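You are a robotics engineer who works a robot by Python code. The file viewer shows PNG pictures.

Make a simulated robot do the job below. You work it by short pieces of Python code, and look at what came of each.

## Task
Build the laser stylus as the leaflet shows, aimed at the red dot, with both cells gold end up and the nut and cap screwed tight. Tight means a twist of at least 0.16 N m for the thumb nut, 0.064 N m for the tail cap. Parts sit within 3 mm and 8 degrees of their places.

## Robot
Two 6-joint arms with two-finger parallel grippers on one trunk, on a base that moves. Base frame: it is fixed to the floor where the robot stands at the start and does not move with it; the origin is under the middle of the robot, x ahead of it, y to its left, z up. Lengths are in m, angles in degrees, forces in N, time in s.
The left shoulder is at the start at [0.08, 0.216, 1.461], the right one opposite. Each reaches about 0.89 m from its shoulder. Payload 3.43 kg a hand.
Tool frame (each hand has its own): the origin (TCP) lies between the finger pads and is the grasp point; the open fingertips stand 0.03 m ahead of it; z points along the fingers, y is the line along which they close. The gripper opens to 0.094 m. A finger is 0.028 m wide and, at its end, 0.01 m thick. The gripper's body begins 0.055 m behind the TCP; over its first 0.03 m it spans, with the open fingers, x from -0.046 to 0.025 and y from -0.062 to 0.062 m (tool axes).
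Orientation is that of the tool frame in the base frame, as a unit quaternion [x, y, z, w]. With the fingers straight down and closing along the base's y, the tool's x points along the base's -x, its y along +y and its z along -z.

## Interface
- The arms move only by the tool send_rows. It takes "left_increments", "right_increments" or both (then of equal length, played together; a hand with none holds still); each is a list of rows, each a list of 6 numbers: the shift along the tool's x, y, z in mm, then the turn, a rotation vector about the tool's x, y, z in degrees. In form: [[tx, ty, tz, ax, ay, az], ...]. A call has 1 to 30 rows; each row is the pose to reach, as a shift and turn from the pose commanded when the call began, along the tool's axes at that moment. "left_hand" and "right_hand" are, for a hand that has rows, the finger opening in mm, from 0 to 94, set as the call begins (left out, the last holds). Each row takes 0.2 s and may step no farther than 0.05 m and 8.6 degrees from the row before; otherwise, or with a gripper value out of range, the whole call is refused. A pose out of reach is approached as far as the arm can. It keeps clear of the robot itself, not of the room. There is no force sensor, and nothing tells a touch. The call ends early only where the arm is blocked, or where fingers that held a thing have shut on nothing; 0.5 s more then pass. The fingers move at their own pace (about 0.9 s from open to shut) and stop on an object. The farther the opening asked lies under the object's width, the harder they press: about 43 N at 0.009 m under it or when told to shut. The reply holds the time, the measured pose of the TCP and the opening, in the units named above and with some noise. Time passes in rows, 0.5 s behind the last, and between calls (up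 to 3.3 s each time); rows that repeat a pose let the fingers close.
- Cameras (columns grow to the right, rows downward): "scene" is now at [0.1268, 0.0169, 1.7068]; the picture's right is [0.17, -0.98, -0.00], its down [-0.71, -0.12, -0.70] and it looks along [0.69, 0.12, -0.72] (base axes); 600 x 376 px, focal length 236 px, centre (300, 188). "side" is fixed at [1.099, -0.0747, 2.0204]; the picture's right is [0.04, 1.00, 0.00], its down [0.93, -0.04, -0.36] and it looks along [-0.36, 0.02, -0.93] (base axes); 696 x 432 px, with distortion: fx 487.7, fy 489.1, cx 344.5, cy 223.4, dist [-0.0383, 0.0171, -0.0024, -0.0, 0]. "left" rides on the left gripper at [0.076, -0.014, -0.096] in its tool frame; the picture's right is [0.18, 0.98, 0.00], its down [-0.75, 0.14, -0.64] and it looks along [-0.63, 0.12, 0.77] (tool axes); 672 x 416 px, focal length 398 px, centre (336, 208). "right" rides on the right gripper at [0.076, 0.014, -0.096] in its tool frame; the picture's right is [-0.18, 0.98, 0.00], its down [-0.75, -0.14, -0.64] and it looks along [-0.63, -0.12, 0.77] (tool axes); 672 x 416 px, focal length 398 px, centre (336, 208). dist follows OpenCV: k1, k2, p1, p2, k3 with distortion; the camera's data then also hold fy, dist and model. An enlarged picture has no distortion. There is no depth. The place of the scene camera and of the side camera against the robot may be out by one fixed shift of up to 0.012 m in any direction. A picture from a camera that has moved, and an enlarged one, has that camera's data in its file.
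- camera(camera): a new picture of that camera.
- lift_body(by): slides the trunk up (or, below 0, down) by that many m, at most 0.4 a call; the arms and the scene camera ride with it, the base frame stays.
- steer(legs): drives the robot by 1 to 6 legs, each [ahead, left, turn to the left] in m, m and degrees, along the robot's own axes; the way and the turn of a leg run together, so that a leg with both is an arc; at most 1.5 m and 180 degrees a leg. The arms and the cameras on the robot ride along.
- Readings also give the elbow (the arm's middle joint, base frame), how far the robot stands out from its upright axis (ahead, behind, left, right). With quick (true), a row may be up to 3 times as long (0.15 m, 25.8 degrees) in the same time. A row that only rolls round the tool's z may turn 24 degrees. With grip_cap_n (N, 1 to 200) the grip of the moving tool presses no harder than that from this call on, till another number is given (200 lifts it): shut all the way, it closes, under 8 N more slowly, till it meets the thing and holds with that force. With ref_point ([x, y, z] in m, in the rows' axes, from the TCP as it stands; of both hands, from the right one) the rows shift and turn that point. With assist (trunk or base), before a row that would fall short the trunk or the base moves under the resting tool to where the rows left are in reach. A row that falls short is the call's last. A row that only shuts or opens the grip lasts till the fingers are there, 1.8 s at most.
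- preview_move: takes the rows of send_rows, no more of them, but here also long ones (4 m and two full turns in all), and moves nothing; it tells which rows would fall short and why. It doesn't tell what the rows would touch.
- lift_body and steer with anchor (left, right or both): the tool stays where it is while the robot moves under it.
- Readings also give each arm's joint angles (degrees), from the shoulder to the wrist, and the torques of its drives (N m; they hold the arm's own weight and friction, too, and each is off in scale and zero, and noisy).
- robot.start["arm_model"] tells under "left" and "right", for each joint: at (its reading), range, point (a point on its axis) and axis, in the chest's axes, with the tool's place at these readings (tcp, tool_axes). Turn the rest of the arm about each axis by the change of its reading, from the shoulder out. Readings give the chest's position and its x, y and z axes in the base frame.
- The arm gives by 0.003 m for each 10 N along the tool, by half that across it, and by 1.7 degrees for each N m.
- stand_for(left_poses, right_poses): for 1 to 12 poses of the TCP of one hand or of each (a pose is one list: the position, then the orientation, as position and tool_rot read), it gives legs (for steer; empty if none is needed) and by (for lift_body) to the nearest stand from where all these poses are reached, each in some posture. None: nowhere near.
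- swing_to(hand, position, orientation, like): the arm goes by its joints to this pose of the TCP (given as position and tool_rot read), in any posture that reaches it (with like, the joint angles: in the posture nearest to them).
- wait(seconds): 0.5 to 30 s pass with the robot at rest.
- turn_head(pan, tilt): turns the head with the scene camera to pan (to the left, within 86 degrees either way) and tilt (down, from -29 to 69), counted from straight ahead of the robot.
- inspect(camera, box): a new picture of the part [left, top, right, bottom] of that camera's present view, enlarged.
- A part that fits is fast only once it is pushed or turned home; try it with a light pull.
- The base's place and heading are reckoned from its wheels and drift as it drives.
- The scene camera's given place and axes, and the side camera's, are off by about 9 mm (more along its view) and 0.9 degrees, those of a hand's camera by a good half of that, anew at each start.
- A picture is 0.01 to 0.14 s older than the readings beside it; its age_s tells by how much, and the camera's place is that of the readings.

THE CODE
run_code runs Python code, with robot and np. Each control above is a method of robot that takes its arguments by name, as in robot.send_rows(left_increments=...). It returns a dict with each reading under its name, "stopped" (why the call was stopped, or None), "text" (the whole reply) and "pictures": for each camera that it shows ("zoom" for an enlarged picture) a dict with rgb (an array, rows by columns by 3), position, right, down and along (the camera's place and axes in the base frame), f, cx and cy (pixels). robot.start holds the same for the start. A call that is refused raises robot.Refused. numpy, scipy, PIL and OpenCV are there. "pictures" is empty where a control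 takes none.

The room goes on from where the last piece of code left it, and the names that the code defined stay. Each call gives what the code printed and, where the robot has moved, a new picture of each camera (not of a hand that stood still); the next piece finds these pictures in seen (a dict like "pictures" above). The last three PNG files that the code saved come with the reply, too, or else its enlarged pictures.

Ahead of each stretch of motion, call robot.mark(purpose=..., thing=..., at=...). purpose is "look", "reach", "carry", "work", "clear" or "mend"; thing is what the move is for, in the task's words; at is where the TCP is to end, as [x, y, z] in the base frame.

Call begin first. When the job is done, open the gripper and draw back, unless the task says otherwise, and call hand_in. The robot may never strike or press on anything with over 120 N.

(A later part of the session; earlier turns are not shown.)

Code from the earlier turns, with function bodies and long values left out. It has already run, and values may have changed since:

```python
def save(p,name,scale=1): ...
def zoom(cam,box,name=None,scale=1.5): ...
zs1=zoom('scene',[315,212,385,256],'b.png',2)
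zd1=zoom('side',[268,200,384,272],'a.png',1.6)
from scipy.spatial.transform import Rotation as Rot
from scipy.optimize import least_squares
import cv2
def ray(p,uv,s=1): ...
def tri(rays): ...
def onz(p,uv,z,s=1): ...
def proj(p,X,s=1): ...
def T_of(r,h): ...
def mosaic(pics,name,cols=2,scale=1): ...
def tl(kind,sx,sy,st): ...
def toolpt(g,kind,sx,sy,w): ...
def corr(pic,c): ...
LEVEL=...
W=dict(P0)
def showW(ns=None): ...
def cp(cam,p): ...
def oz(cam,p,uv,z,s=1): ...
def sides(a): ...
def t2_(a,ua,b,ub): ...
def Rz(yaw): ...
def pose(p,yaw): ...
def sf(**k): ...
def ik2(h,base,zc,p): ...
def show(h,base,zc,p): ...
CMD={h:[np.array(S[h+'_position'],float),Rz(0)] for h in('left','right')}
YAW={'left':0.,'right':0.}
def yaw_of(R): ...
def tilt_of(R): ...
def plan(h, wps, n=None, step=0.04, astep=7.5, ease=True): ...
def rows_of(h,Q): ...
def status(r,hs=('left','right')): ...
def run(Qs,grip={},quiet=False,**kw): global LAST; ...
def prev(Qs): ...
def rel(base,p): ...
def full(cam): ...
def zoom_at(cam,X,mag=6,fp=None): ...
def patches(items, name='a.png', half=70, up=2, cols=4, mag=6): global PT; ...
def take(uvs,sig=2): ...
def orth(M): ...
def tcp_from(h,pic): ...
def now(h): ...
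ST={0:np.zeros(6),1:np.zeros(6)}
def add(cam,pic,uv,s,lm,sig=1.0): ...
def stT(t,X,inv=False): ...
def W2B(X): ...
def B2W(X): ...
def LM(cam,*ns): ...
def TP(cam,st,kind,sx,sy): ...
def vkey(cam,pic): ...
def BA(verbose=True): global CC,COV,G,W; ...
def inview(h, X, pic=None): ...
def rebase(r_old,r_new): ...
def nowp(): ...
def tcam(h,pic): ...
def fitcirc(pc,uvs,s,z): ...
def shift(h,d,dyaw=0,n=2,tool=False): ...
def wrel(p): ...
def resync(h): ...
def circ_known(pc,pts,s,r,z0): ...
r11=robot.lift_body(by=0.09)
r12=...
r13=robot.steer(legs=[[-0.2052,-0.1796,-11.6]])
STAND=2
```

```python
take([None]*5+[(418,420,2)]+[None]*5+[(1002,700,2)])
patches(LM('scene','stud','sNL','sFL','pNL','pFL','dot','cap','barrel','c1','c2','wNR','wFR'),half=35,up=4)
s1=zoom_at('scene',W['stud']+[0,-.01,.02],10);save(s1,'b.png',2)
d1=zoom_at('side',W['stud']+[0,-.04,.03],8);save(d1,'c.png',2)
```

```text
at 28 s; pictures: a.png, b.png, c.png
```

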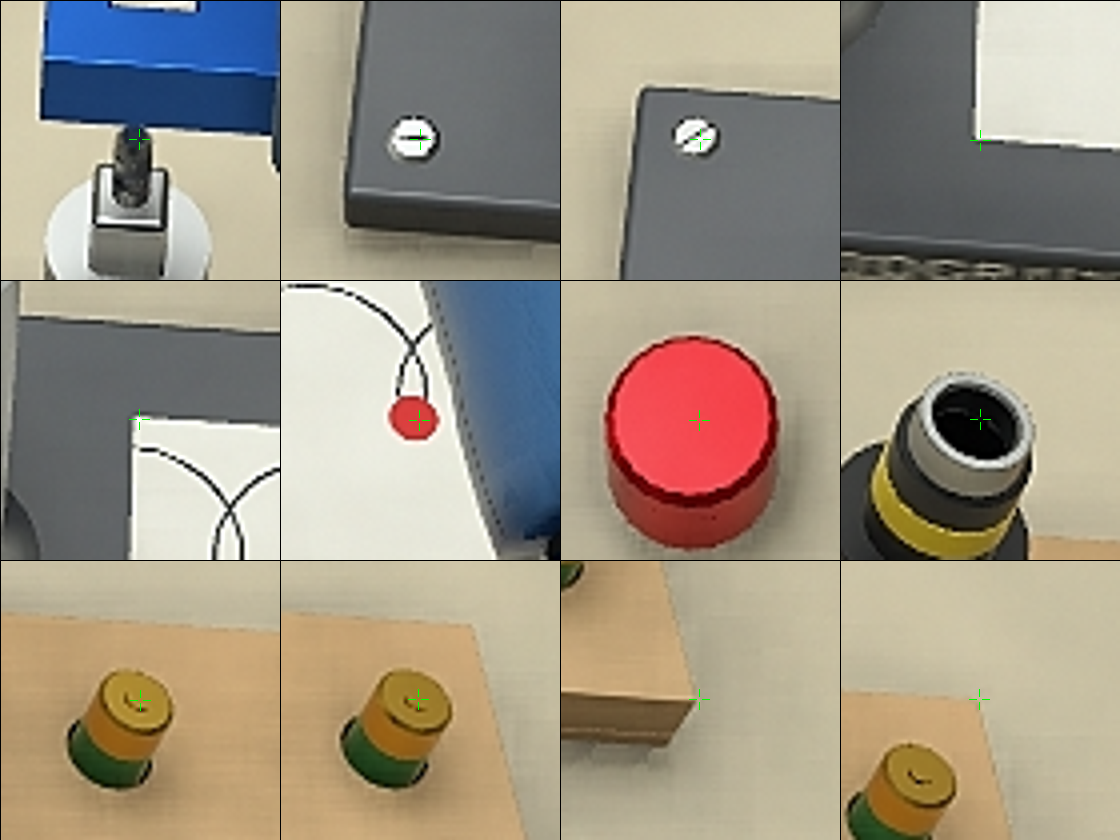

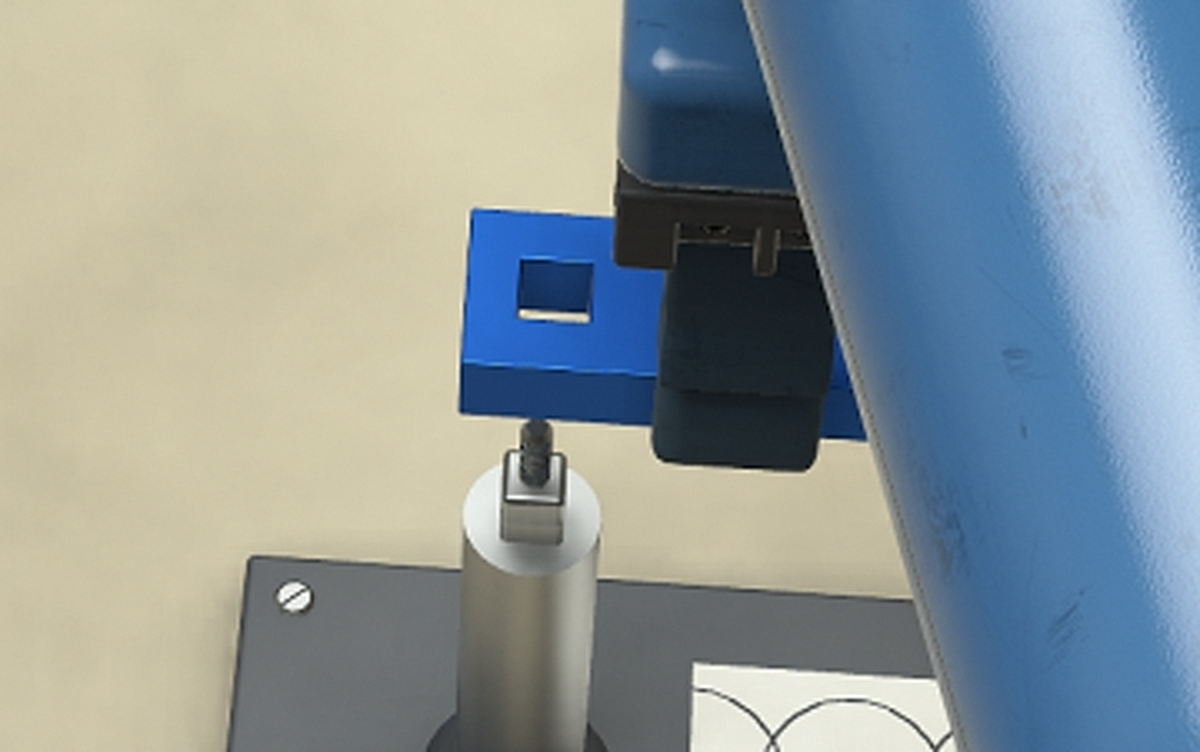

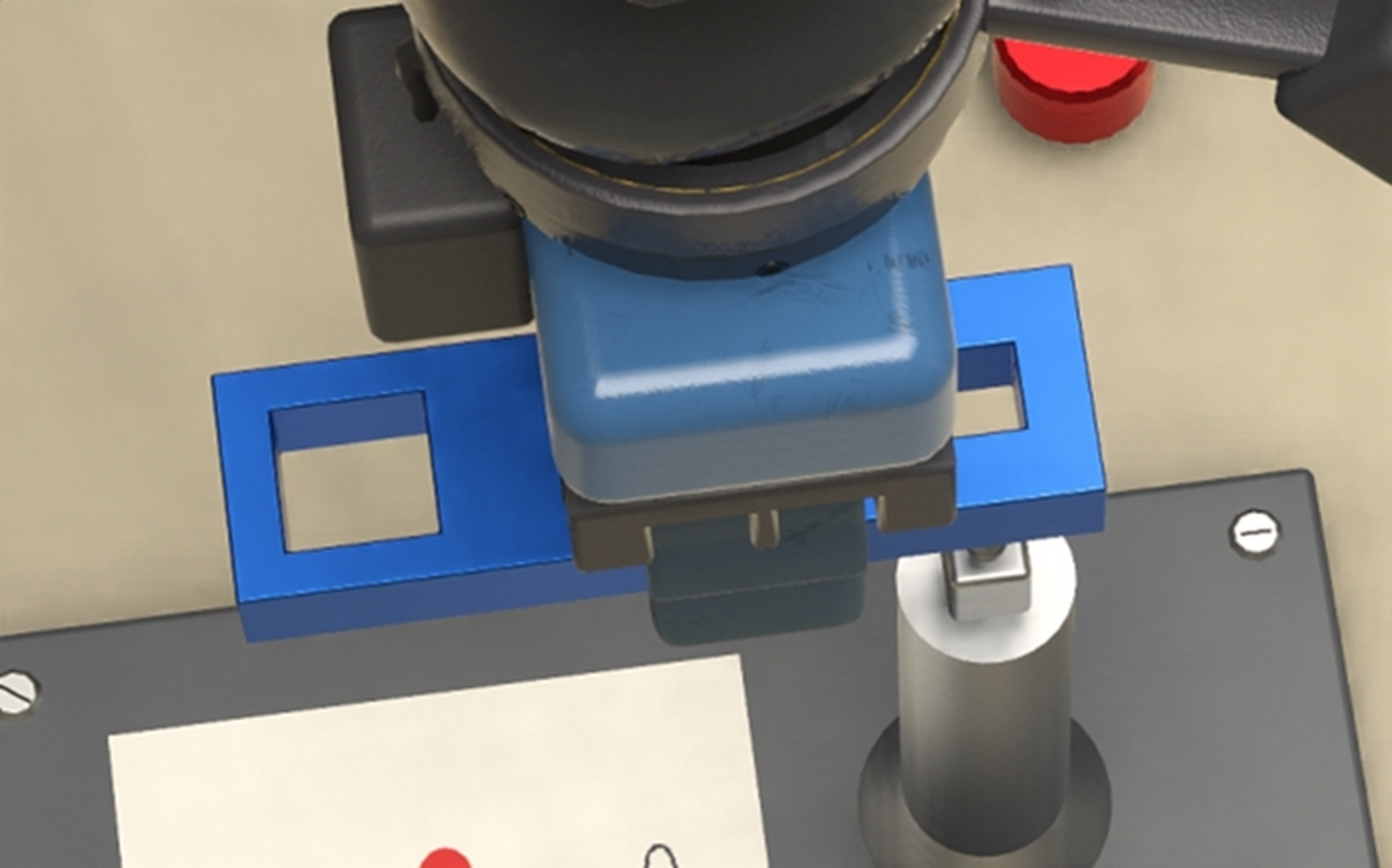

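```python
take([None,(413,137),(695,135),(975,138),(134,416),(414,418),(693,416),(975,420),(137,699),(416,699),(696,700),(978,699)],sig=.5)
BA();showW(['stud','dot','barrel','c1','c2','cap'])
hs=np.mean([W[n] for n in('h1','h2','h3','h4')],0);hb=np.mean([W[n] for n in('H1','H2','H3','H4')],0)
Ra=Rot.from_euler('z',np.arctan2(*(hb-hs)[1::-1]))
AM={n:Ra.inv().apply(W[n]-hs)*[1,1,0] for n in LEVEL[4]}
print({n:(v[:2]*1000).round(1).tolist() for n,v in AM.items()})
def wcam(cam,pic):
    q=cp(cam,pic)
    if cam!='side':
        R=Rot.from_rotvec(ST[STAND][3:]).inv();q['position']=B2W(q['position'])
        for k in('right','down','along'): q[k]=R.apply(q[k])
    return q
def fitpose(model,obs,x0):
    f=lambda x:np.concatenate([proj(pc,x[:3]+Rot.from_euler('ZYX',x[3:],degrees=True).apply(model[n]),s)-uv for pc,s,d in obs for n,uv in d.items()])
    sol=least_squares(f,x0,x_scale=[.001]*3+[1]*3);print('fit',sol.x[:3].round(4),sol.x[3:].round(2),'rms',np.sqrt(np.mean(sol.fun**2)).round(2));return sol.x
xa=fitpose(AM,[(wcam('scene',s1),2,dict(aNL=(472,208),aNR=(462,362),h2=(520,257),h3=(594,261),h4=(591,323),h1=(517,319))),
 (wcam('side',d1),2,dict(aNR=(1071,264),aNL=(1106,490),aFR=(211,375),aFL=(239,604),h1=(1017,340),h2=(1029,429),H1=(426,389),H2=(442,533),H3=(286,554),H4=(268,409)))],[.696,-.061,1.04,-84,0,0])
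SH=tri([ray(wcam('scene',s1),(532.5,518),2),ray(cp('side',zd1),(711,248),1.6),ray(cp('scene',zs1),(431,180),2)]);print('shoulder',SH)
d=W['dot']-W['stud'];print(np.degrees(np.arctan2(d[1],d[0])));d=W['sFR']+W['sNR']-W['sFL']-W['sNL'];print(np.degrees(np.arctan2(d[1],d[0])))
print(s1['position'],s1['along'])
```

```text
cost 30.725290236336335 476
scene [ 18.7  -7.  -30. ] [ 0.44 -0.13 -0.16] sd [1.3 1.5 1. ] [0.09 0.07 0.05]
side [-4.9 -0.3 -6.2] [ 0.13  0.35 -0.27] sd [1.5 2.3 1.1] [0.12 0.07 0.04]
left [ 3.7 -0.2  4.1] [-0.06  0.23 -0.89] sd [0.2 0.5 0.7] [0.14 0.11 0.1 ]
right [-0.8  2.9 -7.9] [-0.25  0.28  0.32] sd [0.2 0.5 0.7] [0.11 0.07 0.07]
stand 1 [ 1.9 -1.5  0.4] [ 0.   -0.   -0.33]
stand 2 [0.4 0.9 0.3] [-0.02 -0.01 -0.1 ]
('left', 0.8466, 0.4072, 1.1758) [-0.3  0.3 -0.1] [0.03 0.04 0.01]
('left', 0.8478, 0.4069, 1.0669) [-0.8  0.  -0.3] [0.   0.06 0.  ]
('left', 0.8541, 0.3791, 0.9888) [0.6 0.6 0.5] [ 0.03 -0.04  0.01]
('right', 0.4615, -0.6201, 1.1952) [ 0.  -0.  -0.2] [-0.02  0.02  0.01]
('right', 0.6153, -0.0522, 1.1776) [ 0.2 -0.4 -0.2] [-0.04  0.01  0.  ]
('right', 0.7083, -0.0183, 1.1572) [ 1.1 -0.5  0.2] [-0.05 -0.1   0.02]
('right', 0.8877, 0.1604, 1.0689) [-1.1 -0.2  0.1] [-0.02  0.05 -0.02]
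('right', 0.8887, 0.1597, 1.178) [0.3 0.  0.1] [ 0.   -0.04  0.01]
('right', 0.8945, 0.1303, 0.9886) [-0.4  0.2 -0.1] [0.01 0.02 0.  ]
('tool', 0.4764, 0.254, 1.0001) [-0.2 -0.1 -0.1] [-0. -0.  0.]
('tool', 0.5377, -0.6343, 1.0994) [ 0.1 -0.1 -0.1] [0. 0. 0.]
('tool', 0.6809, -0.0942, 1.0821) [-0.   0.2  0. ] [-0. -0. -0.]
('tool', 0.7004, 0.2109, 1.0799) [0.1 0.2 0.2] [0. 0. 0.]
G [ 13.7   0.6  30.1  24.   39.3  21.6 -63.5   7.5  16.3 -48.5]
stud [ 0.6958 -0.0614  0.9992] [0.4 0.3 0.9]
dot [ 0.7043 -0.146   0.8716] [0.5 0.3 0.9]
barrel [ 0.7232 -0.3297  0.9488] [0.5 0.4 0.9]
c1 [ 0.728  -0.3794  0.8919] [0.5 0.5 0.9]
c2 [ 0.7319 -0.4192  0.8919] [0.5 0.5 0.9]
cap [ 0.5644 -0.0416  0.8764] [0.5 0.4 1. ]
{'aFL': [102.6, 16.8], 'aFR': [102.6, -16.8], 'aNL': [-15.8, 16.8], 'aNR': [-15.8, -16.8], 'h1': [-6.6, -6.7], 'h2': [-6.7, 6.7], 'h3': [6.7, 6.7], 'h4': [6.7, -6.7], 'H1': [74.3, -10.8], 'H2': [74.1, 10.8], 'H3': [95.9, 10.8], 'H4': [95.8, -10.9]}
fit [ 0.6963 -0.0631  1.0424] [-84.25   0.4   -0.13] rms 1.42
shoulder (array([ 0.6956183 , -0.0613898 ,  0.96903329]), [np.float64(0.00017211373179772758), np.float64(5.2882278085301456e-05), np.float64(0.00019182404360083903)])
-84.30929754667476
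-84.22894456602968
[ 0.2168 -0.0913  1.7116] [ 0.6849  0.1188 -0.7189]
at 28 s; pictures: none, as the robot has not moved
```

```python
p=CMD['right'][0];y=YAW['right']
r14=run({'right':plan('right',[list(p+[-.0006,.0017,-.02])+[y],list(p+[-.0006,.0017,-.041])+[y]],n=5)});nowp()
s1=zoom_at('scene',W['stud']+[0,-.01,-.01],10);save(s1,'b.png',2);print(s1['position'],s1['along'],proj(wcam('scene',s1),W['sFL'],2),proj(wcam('scene',s1),W['pFL'],2),proj(wcam('scene',s1),W['stud'],2))
d1=zoom_at('side',W['stud']+[0,-.04,.03],8);save(d1,'c.png',2)
h1_=zoom('right',[220,0,420,124],'a.png',2)
```

```text
t 30.1 stopped None base [0.0852, -0.1082, -0.2] chest [0.0865, -0.1108, 1.4658]
right [ 0.6967 -0.0938  1.0196] yaw -84.25 tilt [-0.01  0.16] err [-1.9 -1.3 -0.5] w 0.0332 
   q [-23.7, 39.7, 0.0, 59.6, 0.1, -99.3, 107.9] tq [-0.42, 21.24, 1.36, 7.72, -0.16, -0.44, -0.14]
left cam-tcp [0.7086 0.1871 1.0502] yaw 69.87 [0.25 0.21] err [-2.3 -3.7  1.1]
right cam-tcp [ 0.6973 -0.0959  1.0189] yaw -84.34 [-0.16  0.16] err [-1.4 -3.4 -1.2]
[ 0.2135 -0.094   1.7119] [ 0.6865  0.1199 -0.7172] [303.47388815 506.21540859] [701.53557934 572.06752772] [543.57351242 334.68427156]
at 30 s; pictures: scene, right, side, b.png, c.png, a.png
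```

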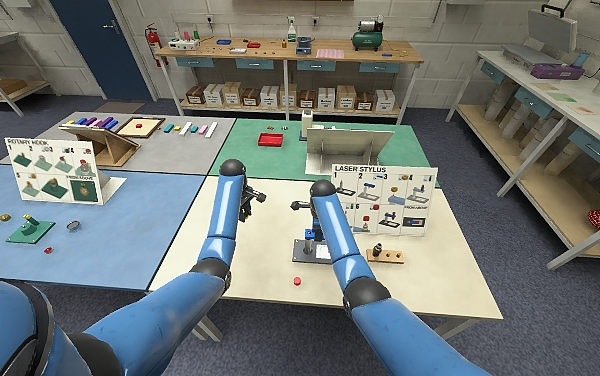

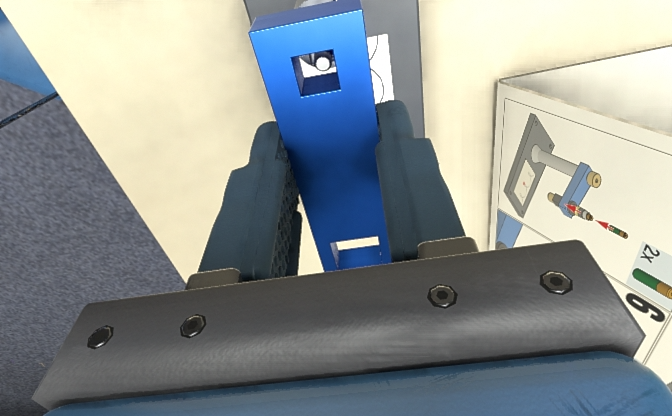

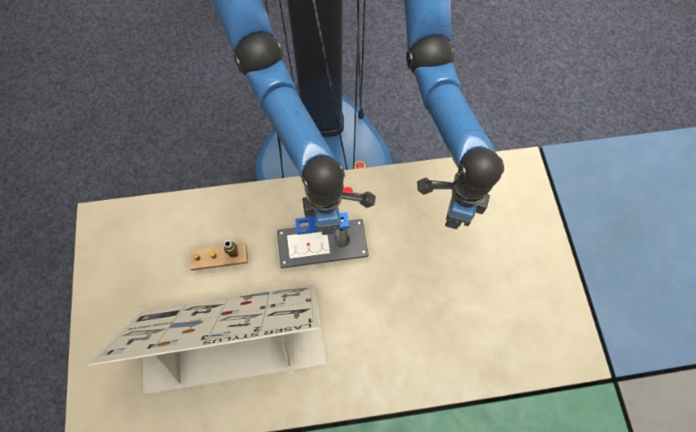

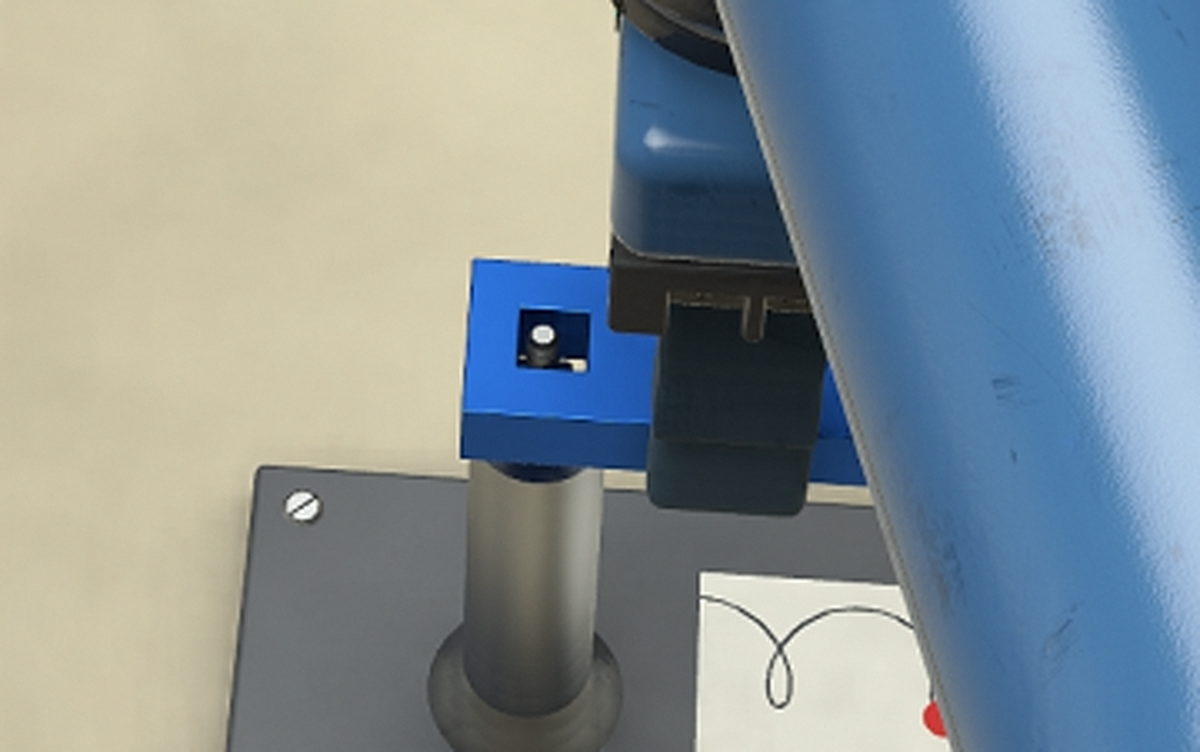

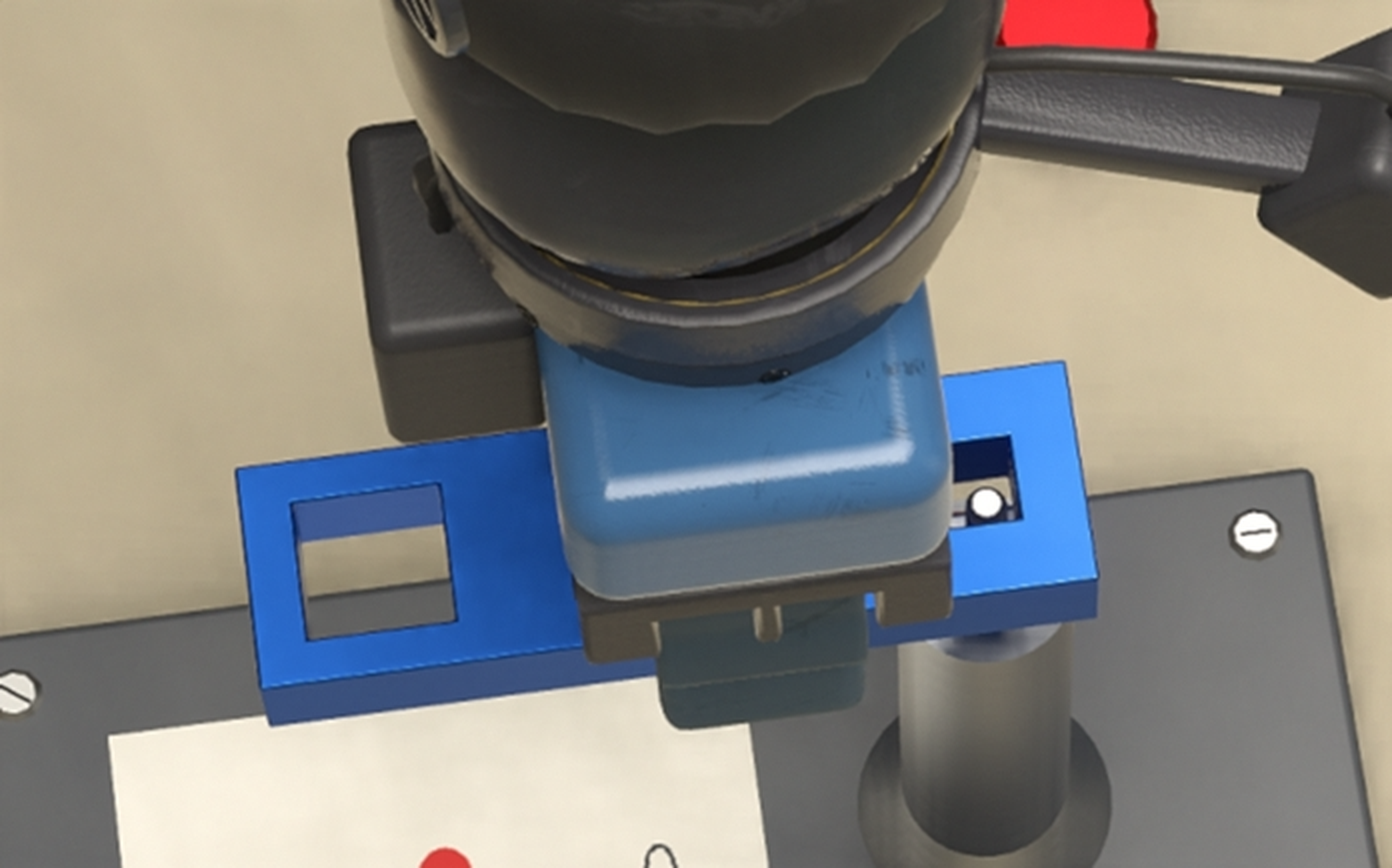

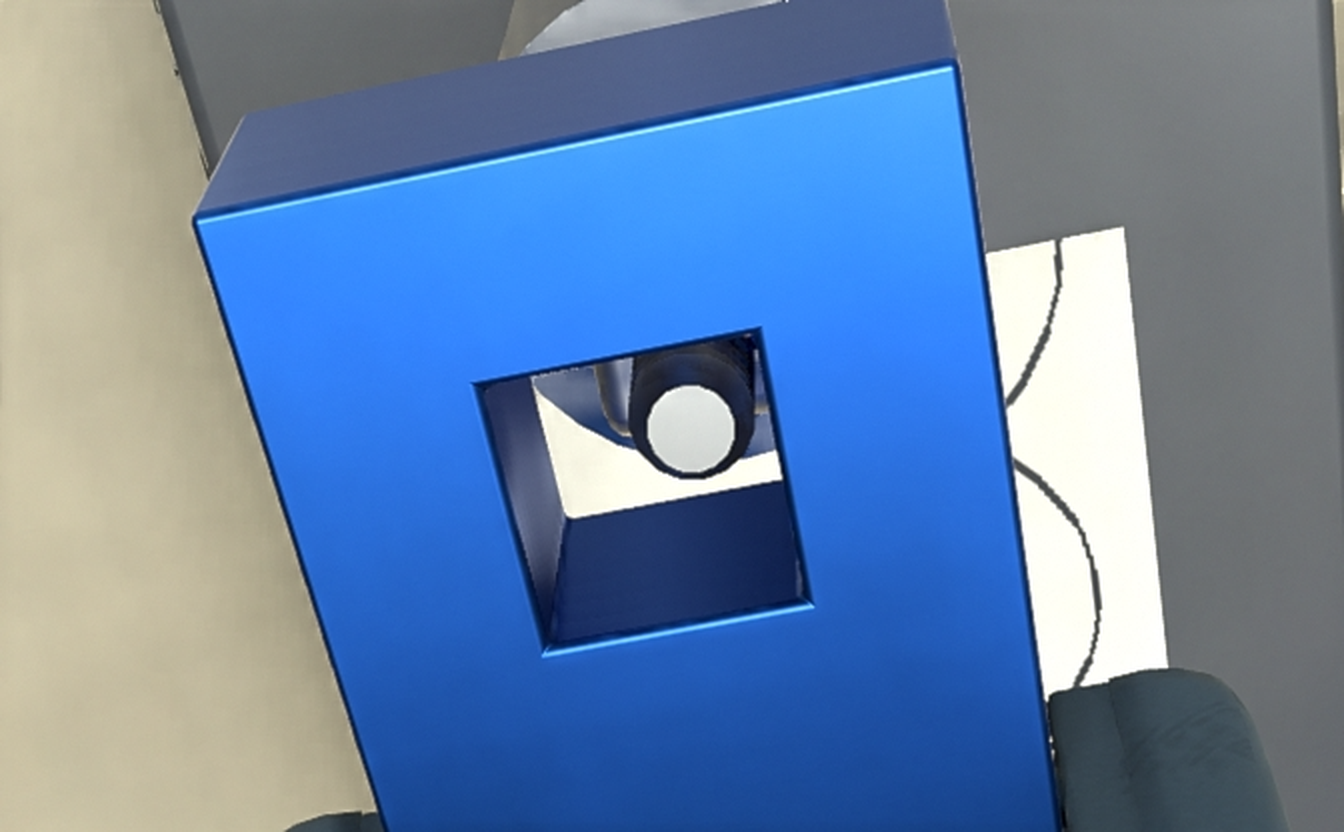

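```python
xa=fitpose(AM,[(wcam('scene',s1),2,dict(aNL=(472,258),aNR=(462,410),h2=(519,306),h3=(591,310),h4=(589,372),h1=(516,367))),
 (wcam('side',d1),2,dict(aNR=(1064,361),aNL=(1098,577),aFR=(235,468),aFL=(262,689),h1=(1012,434),h2=(1024,520),H1=(442,481),H2=(458,621),H3=(307,641),H4=(290,501)))],[.696,-.061,1.0,-84,0,0])
print((W['stud']-xa[:3])*1000)
pc=tcam('right',h1_);hc=np.array([onz(pc,u,.0183,2) for u in((470,382),(763,325),(815,607),(541,658))]);print(hc.mean(0)*1000,sides(hc),sides(np.array([onz(pc,u,.0183,2) for u in((191,215),(958,60))])))
st=onz(pc,(691,428),.0183+xa[2]-W['stud'][2],2);print(st*1000,CMD['right'][1].apply(st-hc.mean(0))*1000)
```

```text
fit [ 0.6936 -0.0634  1.0017] [-84.17   0.23   0.43] rms 1.1
[ 2.24637934  1.92862559 -2.51379914]
[32.63038483 -0.08484894 18.3       ] [13.5 13.4 13.5 13.5] [33.6 33.6]
[34.54464093  2.3432036  20.81379914] [ 2.22732817  2.14448706 -2.51379914]
at 30 s; pictures: none, as the robot has not moved
```

```python
r15=run({'right':shift('right',[2.25,2.1,-2.5],n=2)})
def blob(pic,seed,thr=25):
    im=pic['rgb'].astype('uint8').copy();m=np.zeros((im.shape[0]+2,im.shape[1]+2),'uint8')
    cv2.floodFill(im,m,(int(seed[0]),int(seed[1])),0,(thr,)*3,(thr,)*3,cv2.FLOODFILL_FIXED_RANGE|cv2.FLOODFILL_MASK_ONLY|4|(1<<8))
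    ys,xs=np.nonzero(m[1:-1,1:-1]);return np.array([xs.mean()+.5,ys.mean()+.5]),len(xs)
h1_=zoom('right',[220,0,420,124],'a.png',2);pc=tcam('right',h1_)
u,n=blob(h1_,proj(pc,hc.mean(0)));print(u*2,n,CMD['right'][1].apply(onz(pc,u,.0183)-hc.mean(0))*1000)
s1=zoom_at('scene',W['stud']+[0,-.01,-.01],10);save(s1,'b.png',2)
d1=zoom_at('side',W['stud']+[0,-.04,.03],8);save(d1,'c.png',2)
```

```text
t 30.9 stopped None base [0.0852, -0.1082, -0.2] chest [0.0868, -0.1105, 1.4658]
right [ 0.6999 -0.0914  1.0183] yaw -84.25 tilt [-0.01  0.16] err [-1.  -1.   0.7] w 0.0332 
   q [-23.9, 40.1, 0.0, 58.6, 0.1, -98.7, 108.0] tq [-1.25, 21.01, 0.76, 7.53, -0.29, -0.51, -0.08]
[663.72582973 497.71861472] 1386 [ 0.75683275 -0.05652023  0.        ]
at 31 s; pictures: scene, side, a.png, b.png, c.png
```

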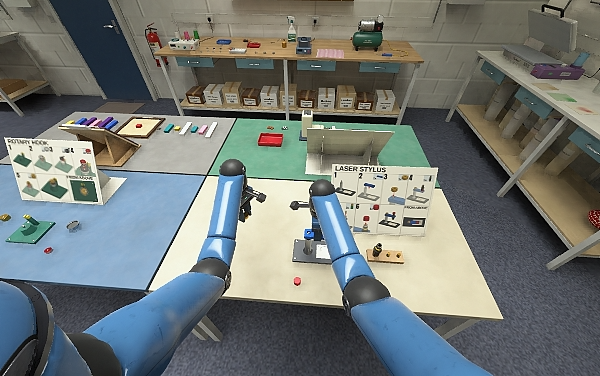

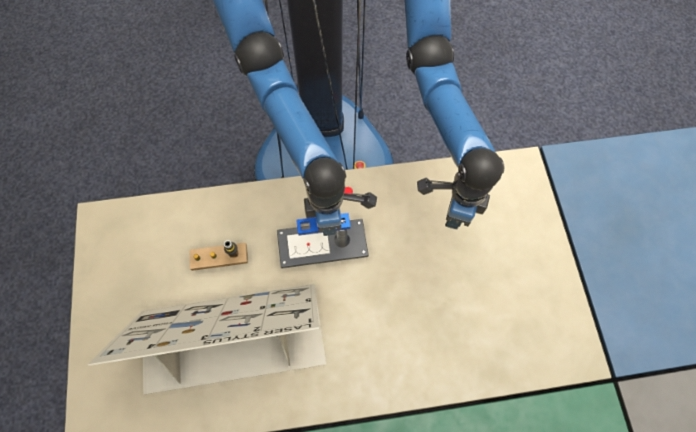

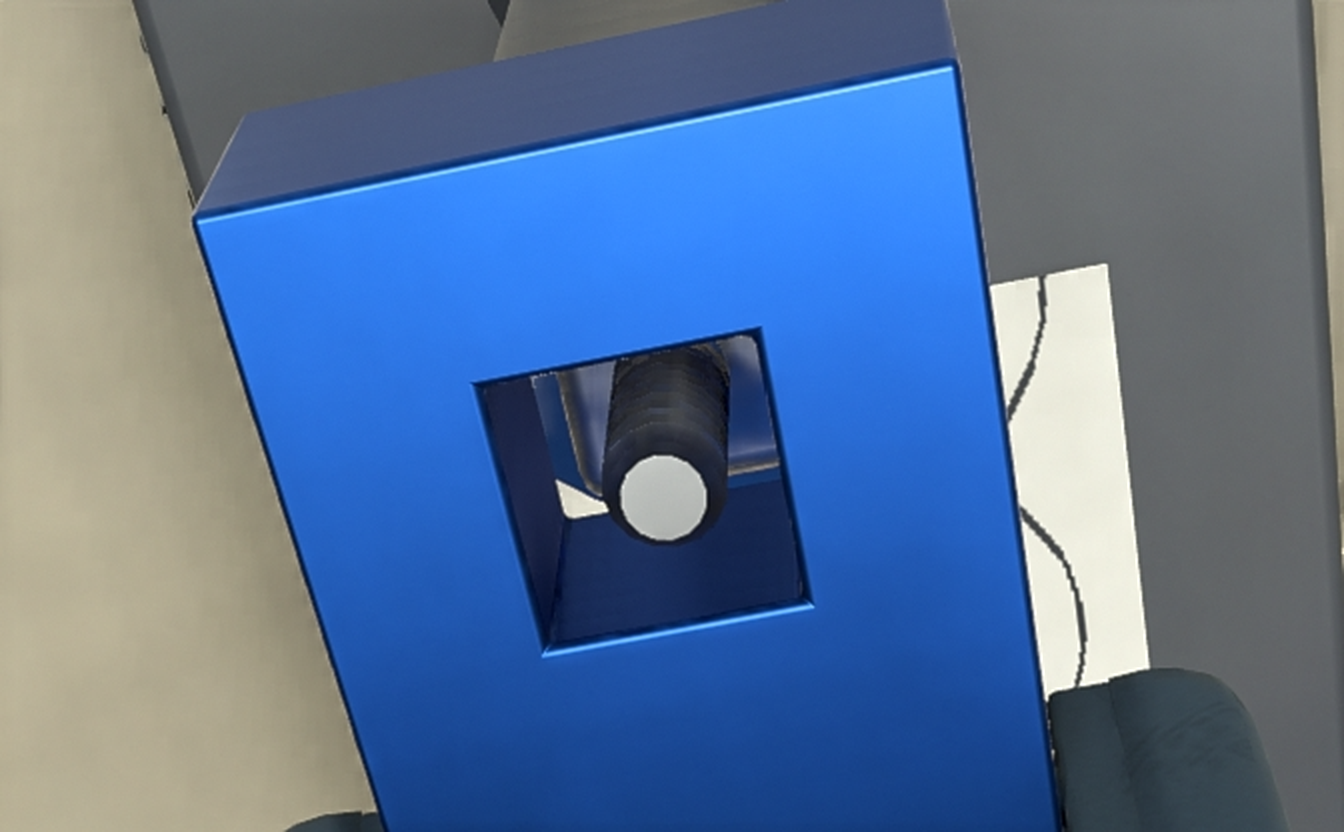

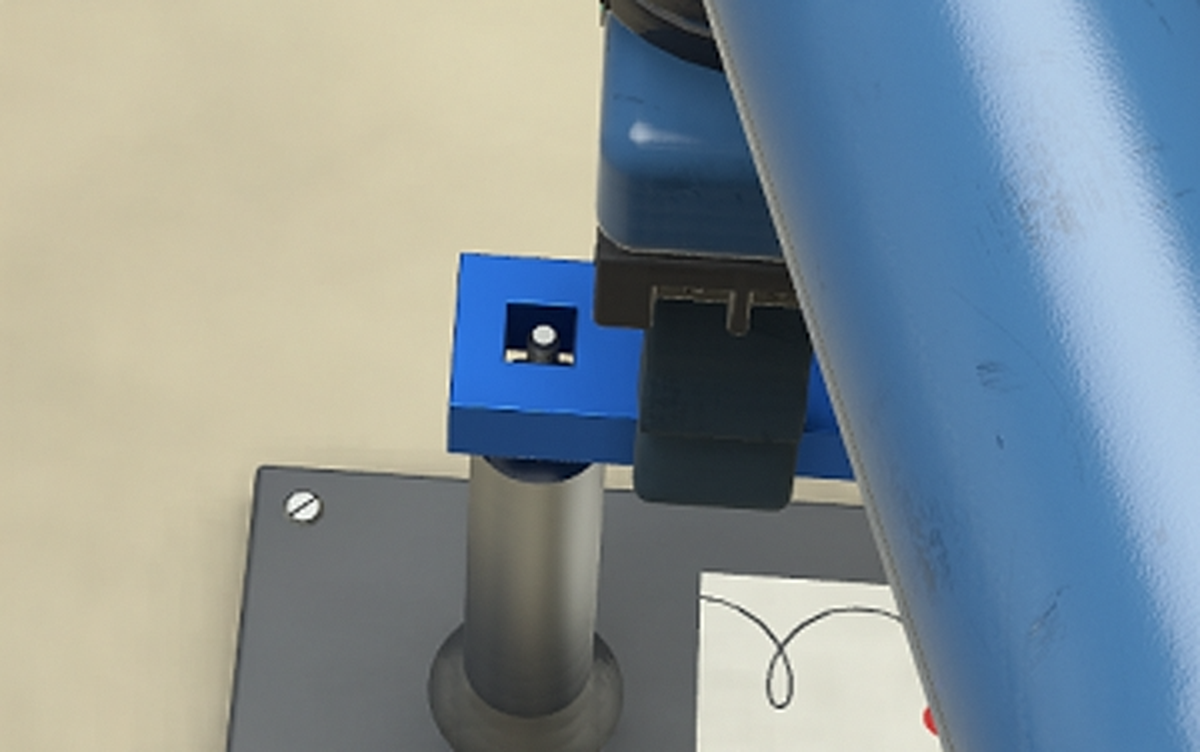

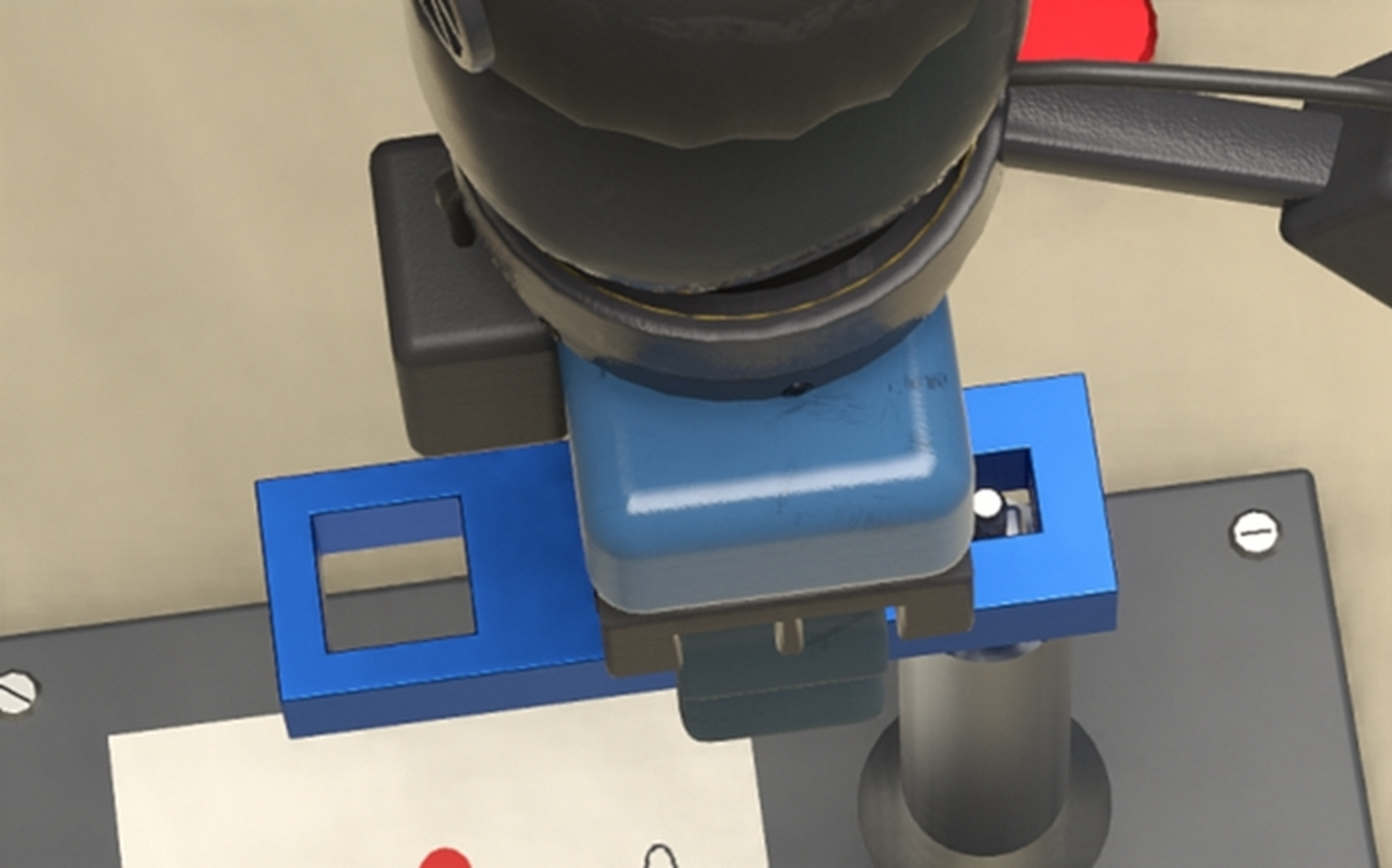

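```python
p=CMD['right'][0];y=YAW['right']
r16=run({'right':np.array([list(p+np.array(d)/1000)+[y] for d in([.6,-.3,-1],[.6,-.3,-2.5],[.6,-.3,-4.5],[.6,-.3,-7])])})
h1_=zoom('right',[220,0,420,124],'a.png',2)
s1=zoom_at('scene',W['stud']+[0,-.01,-.01],10);save(s1,'b.png',2)
```

```text
t 32.0 stopped None base [0.0852, -0.1082, -0.2] chest [0.0866, -0.1109, 1.4658]
right [ 0.6998 -0.0918  1.0122] yaw -84.25 tilt [-0.01  0.16] err [-1.7 -1.1  1.6] w 0.0332 
   q [-23.8, 40.4, 0.0, 56.9, 0.1, -97.4, 108.0] tq [-1.22, 21.72, 1.65, 7.4, 0.02, -0.29, -0.08]
at 32 s; pictures: scene, right, side, a.png, b.png
```

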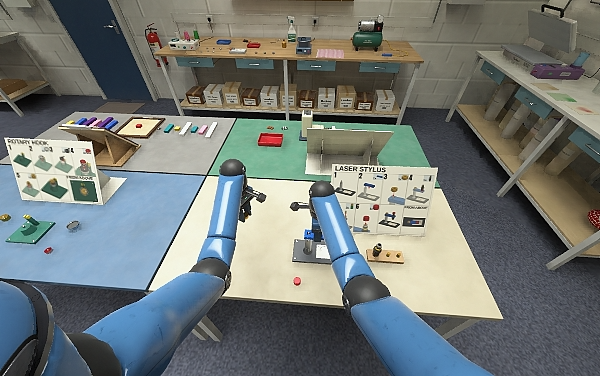

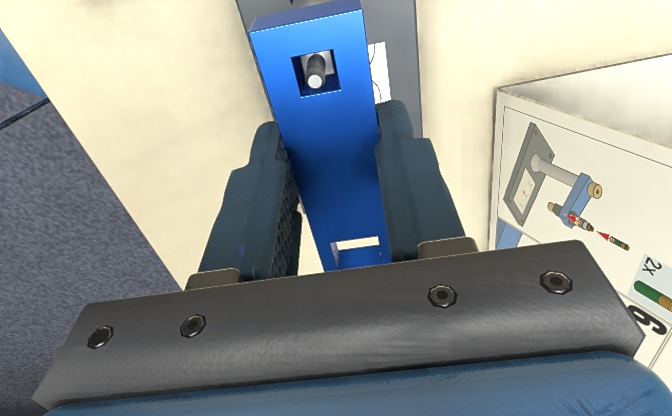

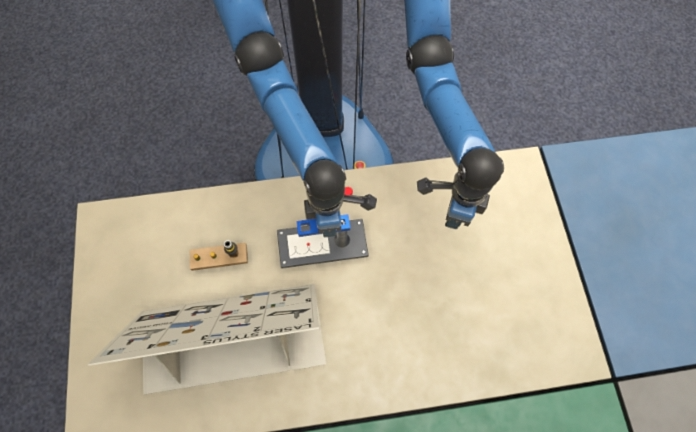

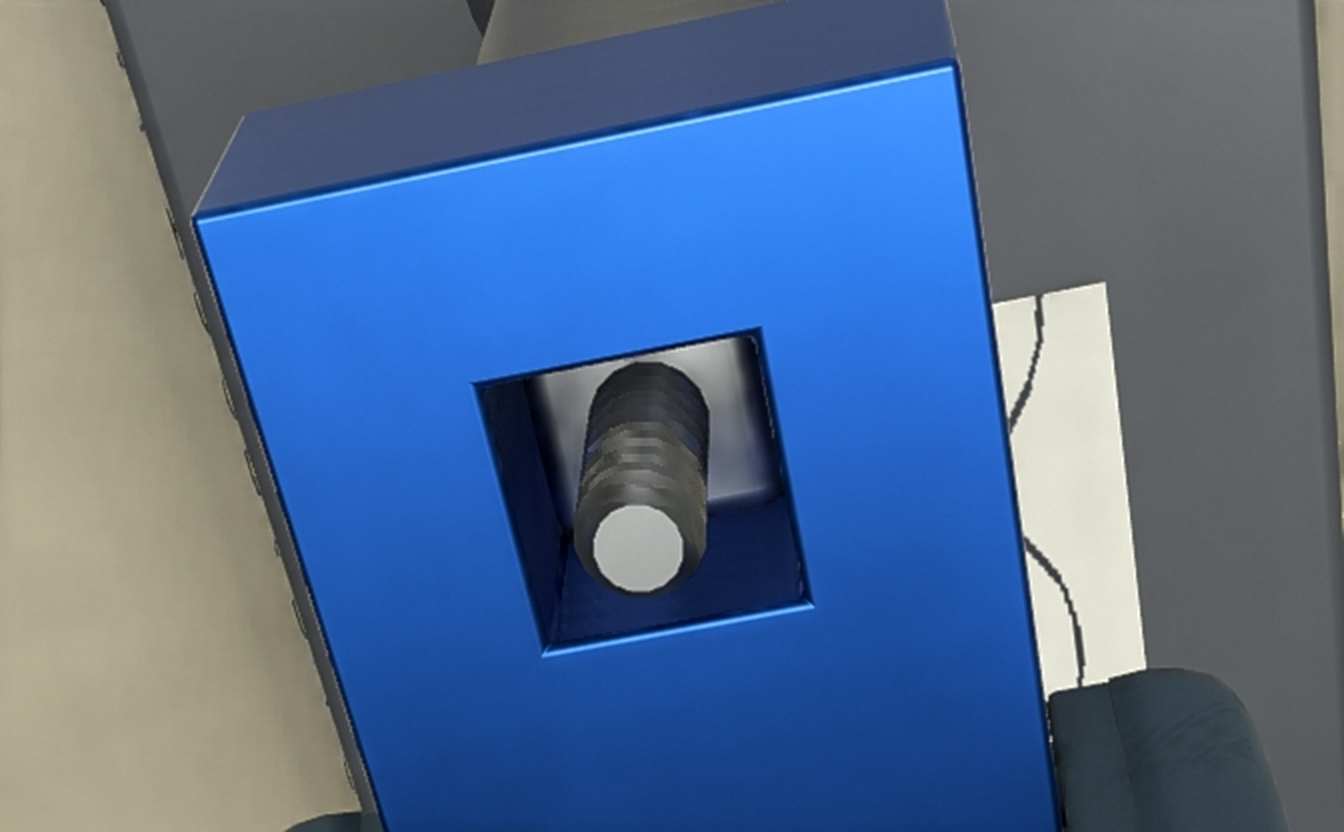

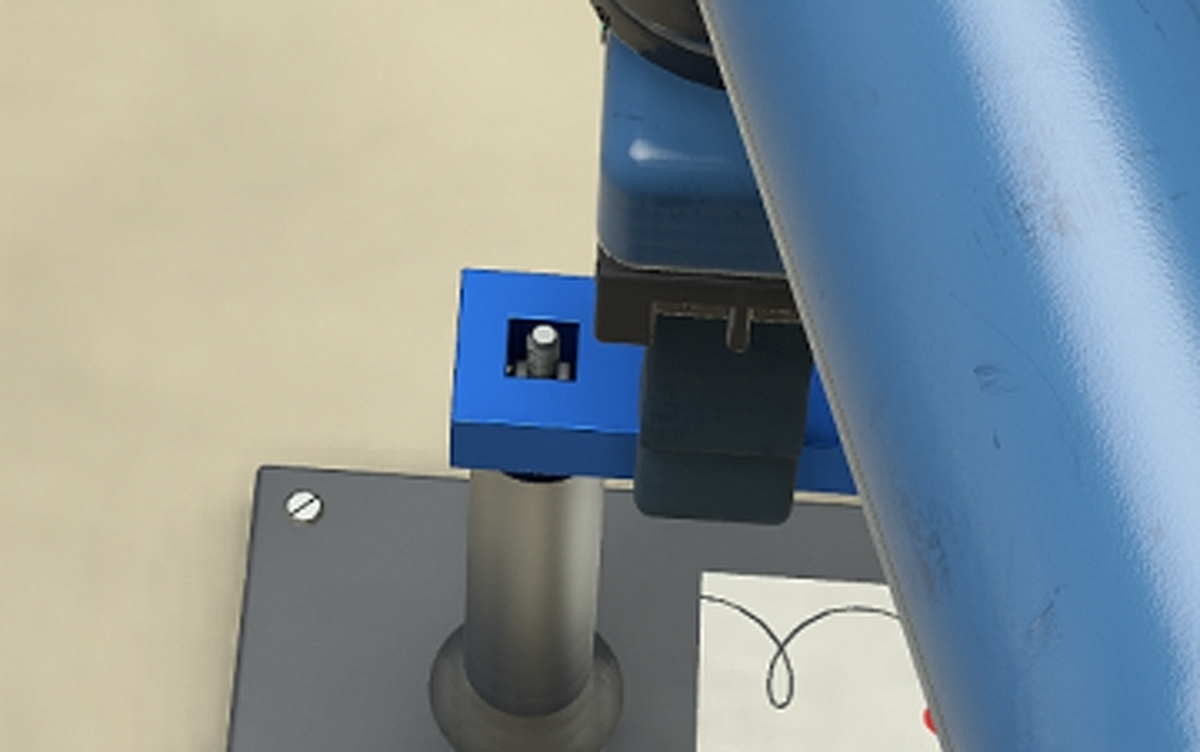

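```python
r17=run({'right':shift('right',[-.2,0,-12],n=5)});nowp()
h1_=zoom('right',[220,0,420,124],'a.png',2)
s1=zoom_at('scene',W['stud']+[0,-.01,-.01],10);save(s1,'b.png',2)
d1=zoom_at('side',W['stud']+[0,-.04,.03],8);save(d1,'c.png',2)
```

```text
t 33.1 stopped None base [0.0851, -0.1082, -0.2] chest [0.086, -0.1114, 1.4661]
right [ 0.699  -0.0924  1.0021] yaw -84.16 tilt [-0.01  0.16] err [-2.3 -1.7  3.5] w 0.0332 
   q [-23.7, 40.6, 0.0, 54.9, 0.3, -95.4, 107.8] tq [-1.38, 19.64, 1.64, 6.15, -0.1, -0.34, -0.01]
left cam-tcp [0.7073 0.1862 1.052 ] yaw 69.81 [0.21 0.21] err [-3.6 -4.6  2.9]
right cam-tcp [ 0.6992 -0.0921  1.0036] yaw -84.20 [-0.05  0.32] err [-2.  -1.5  5. ]
at 33 s; pictures: scene, right, side, a.png, b.png, c.png
```

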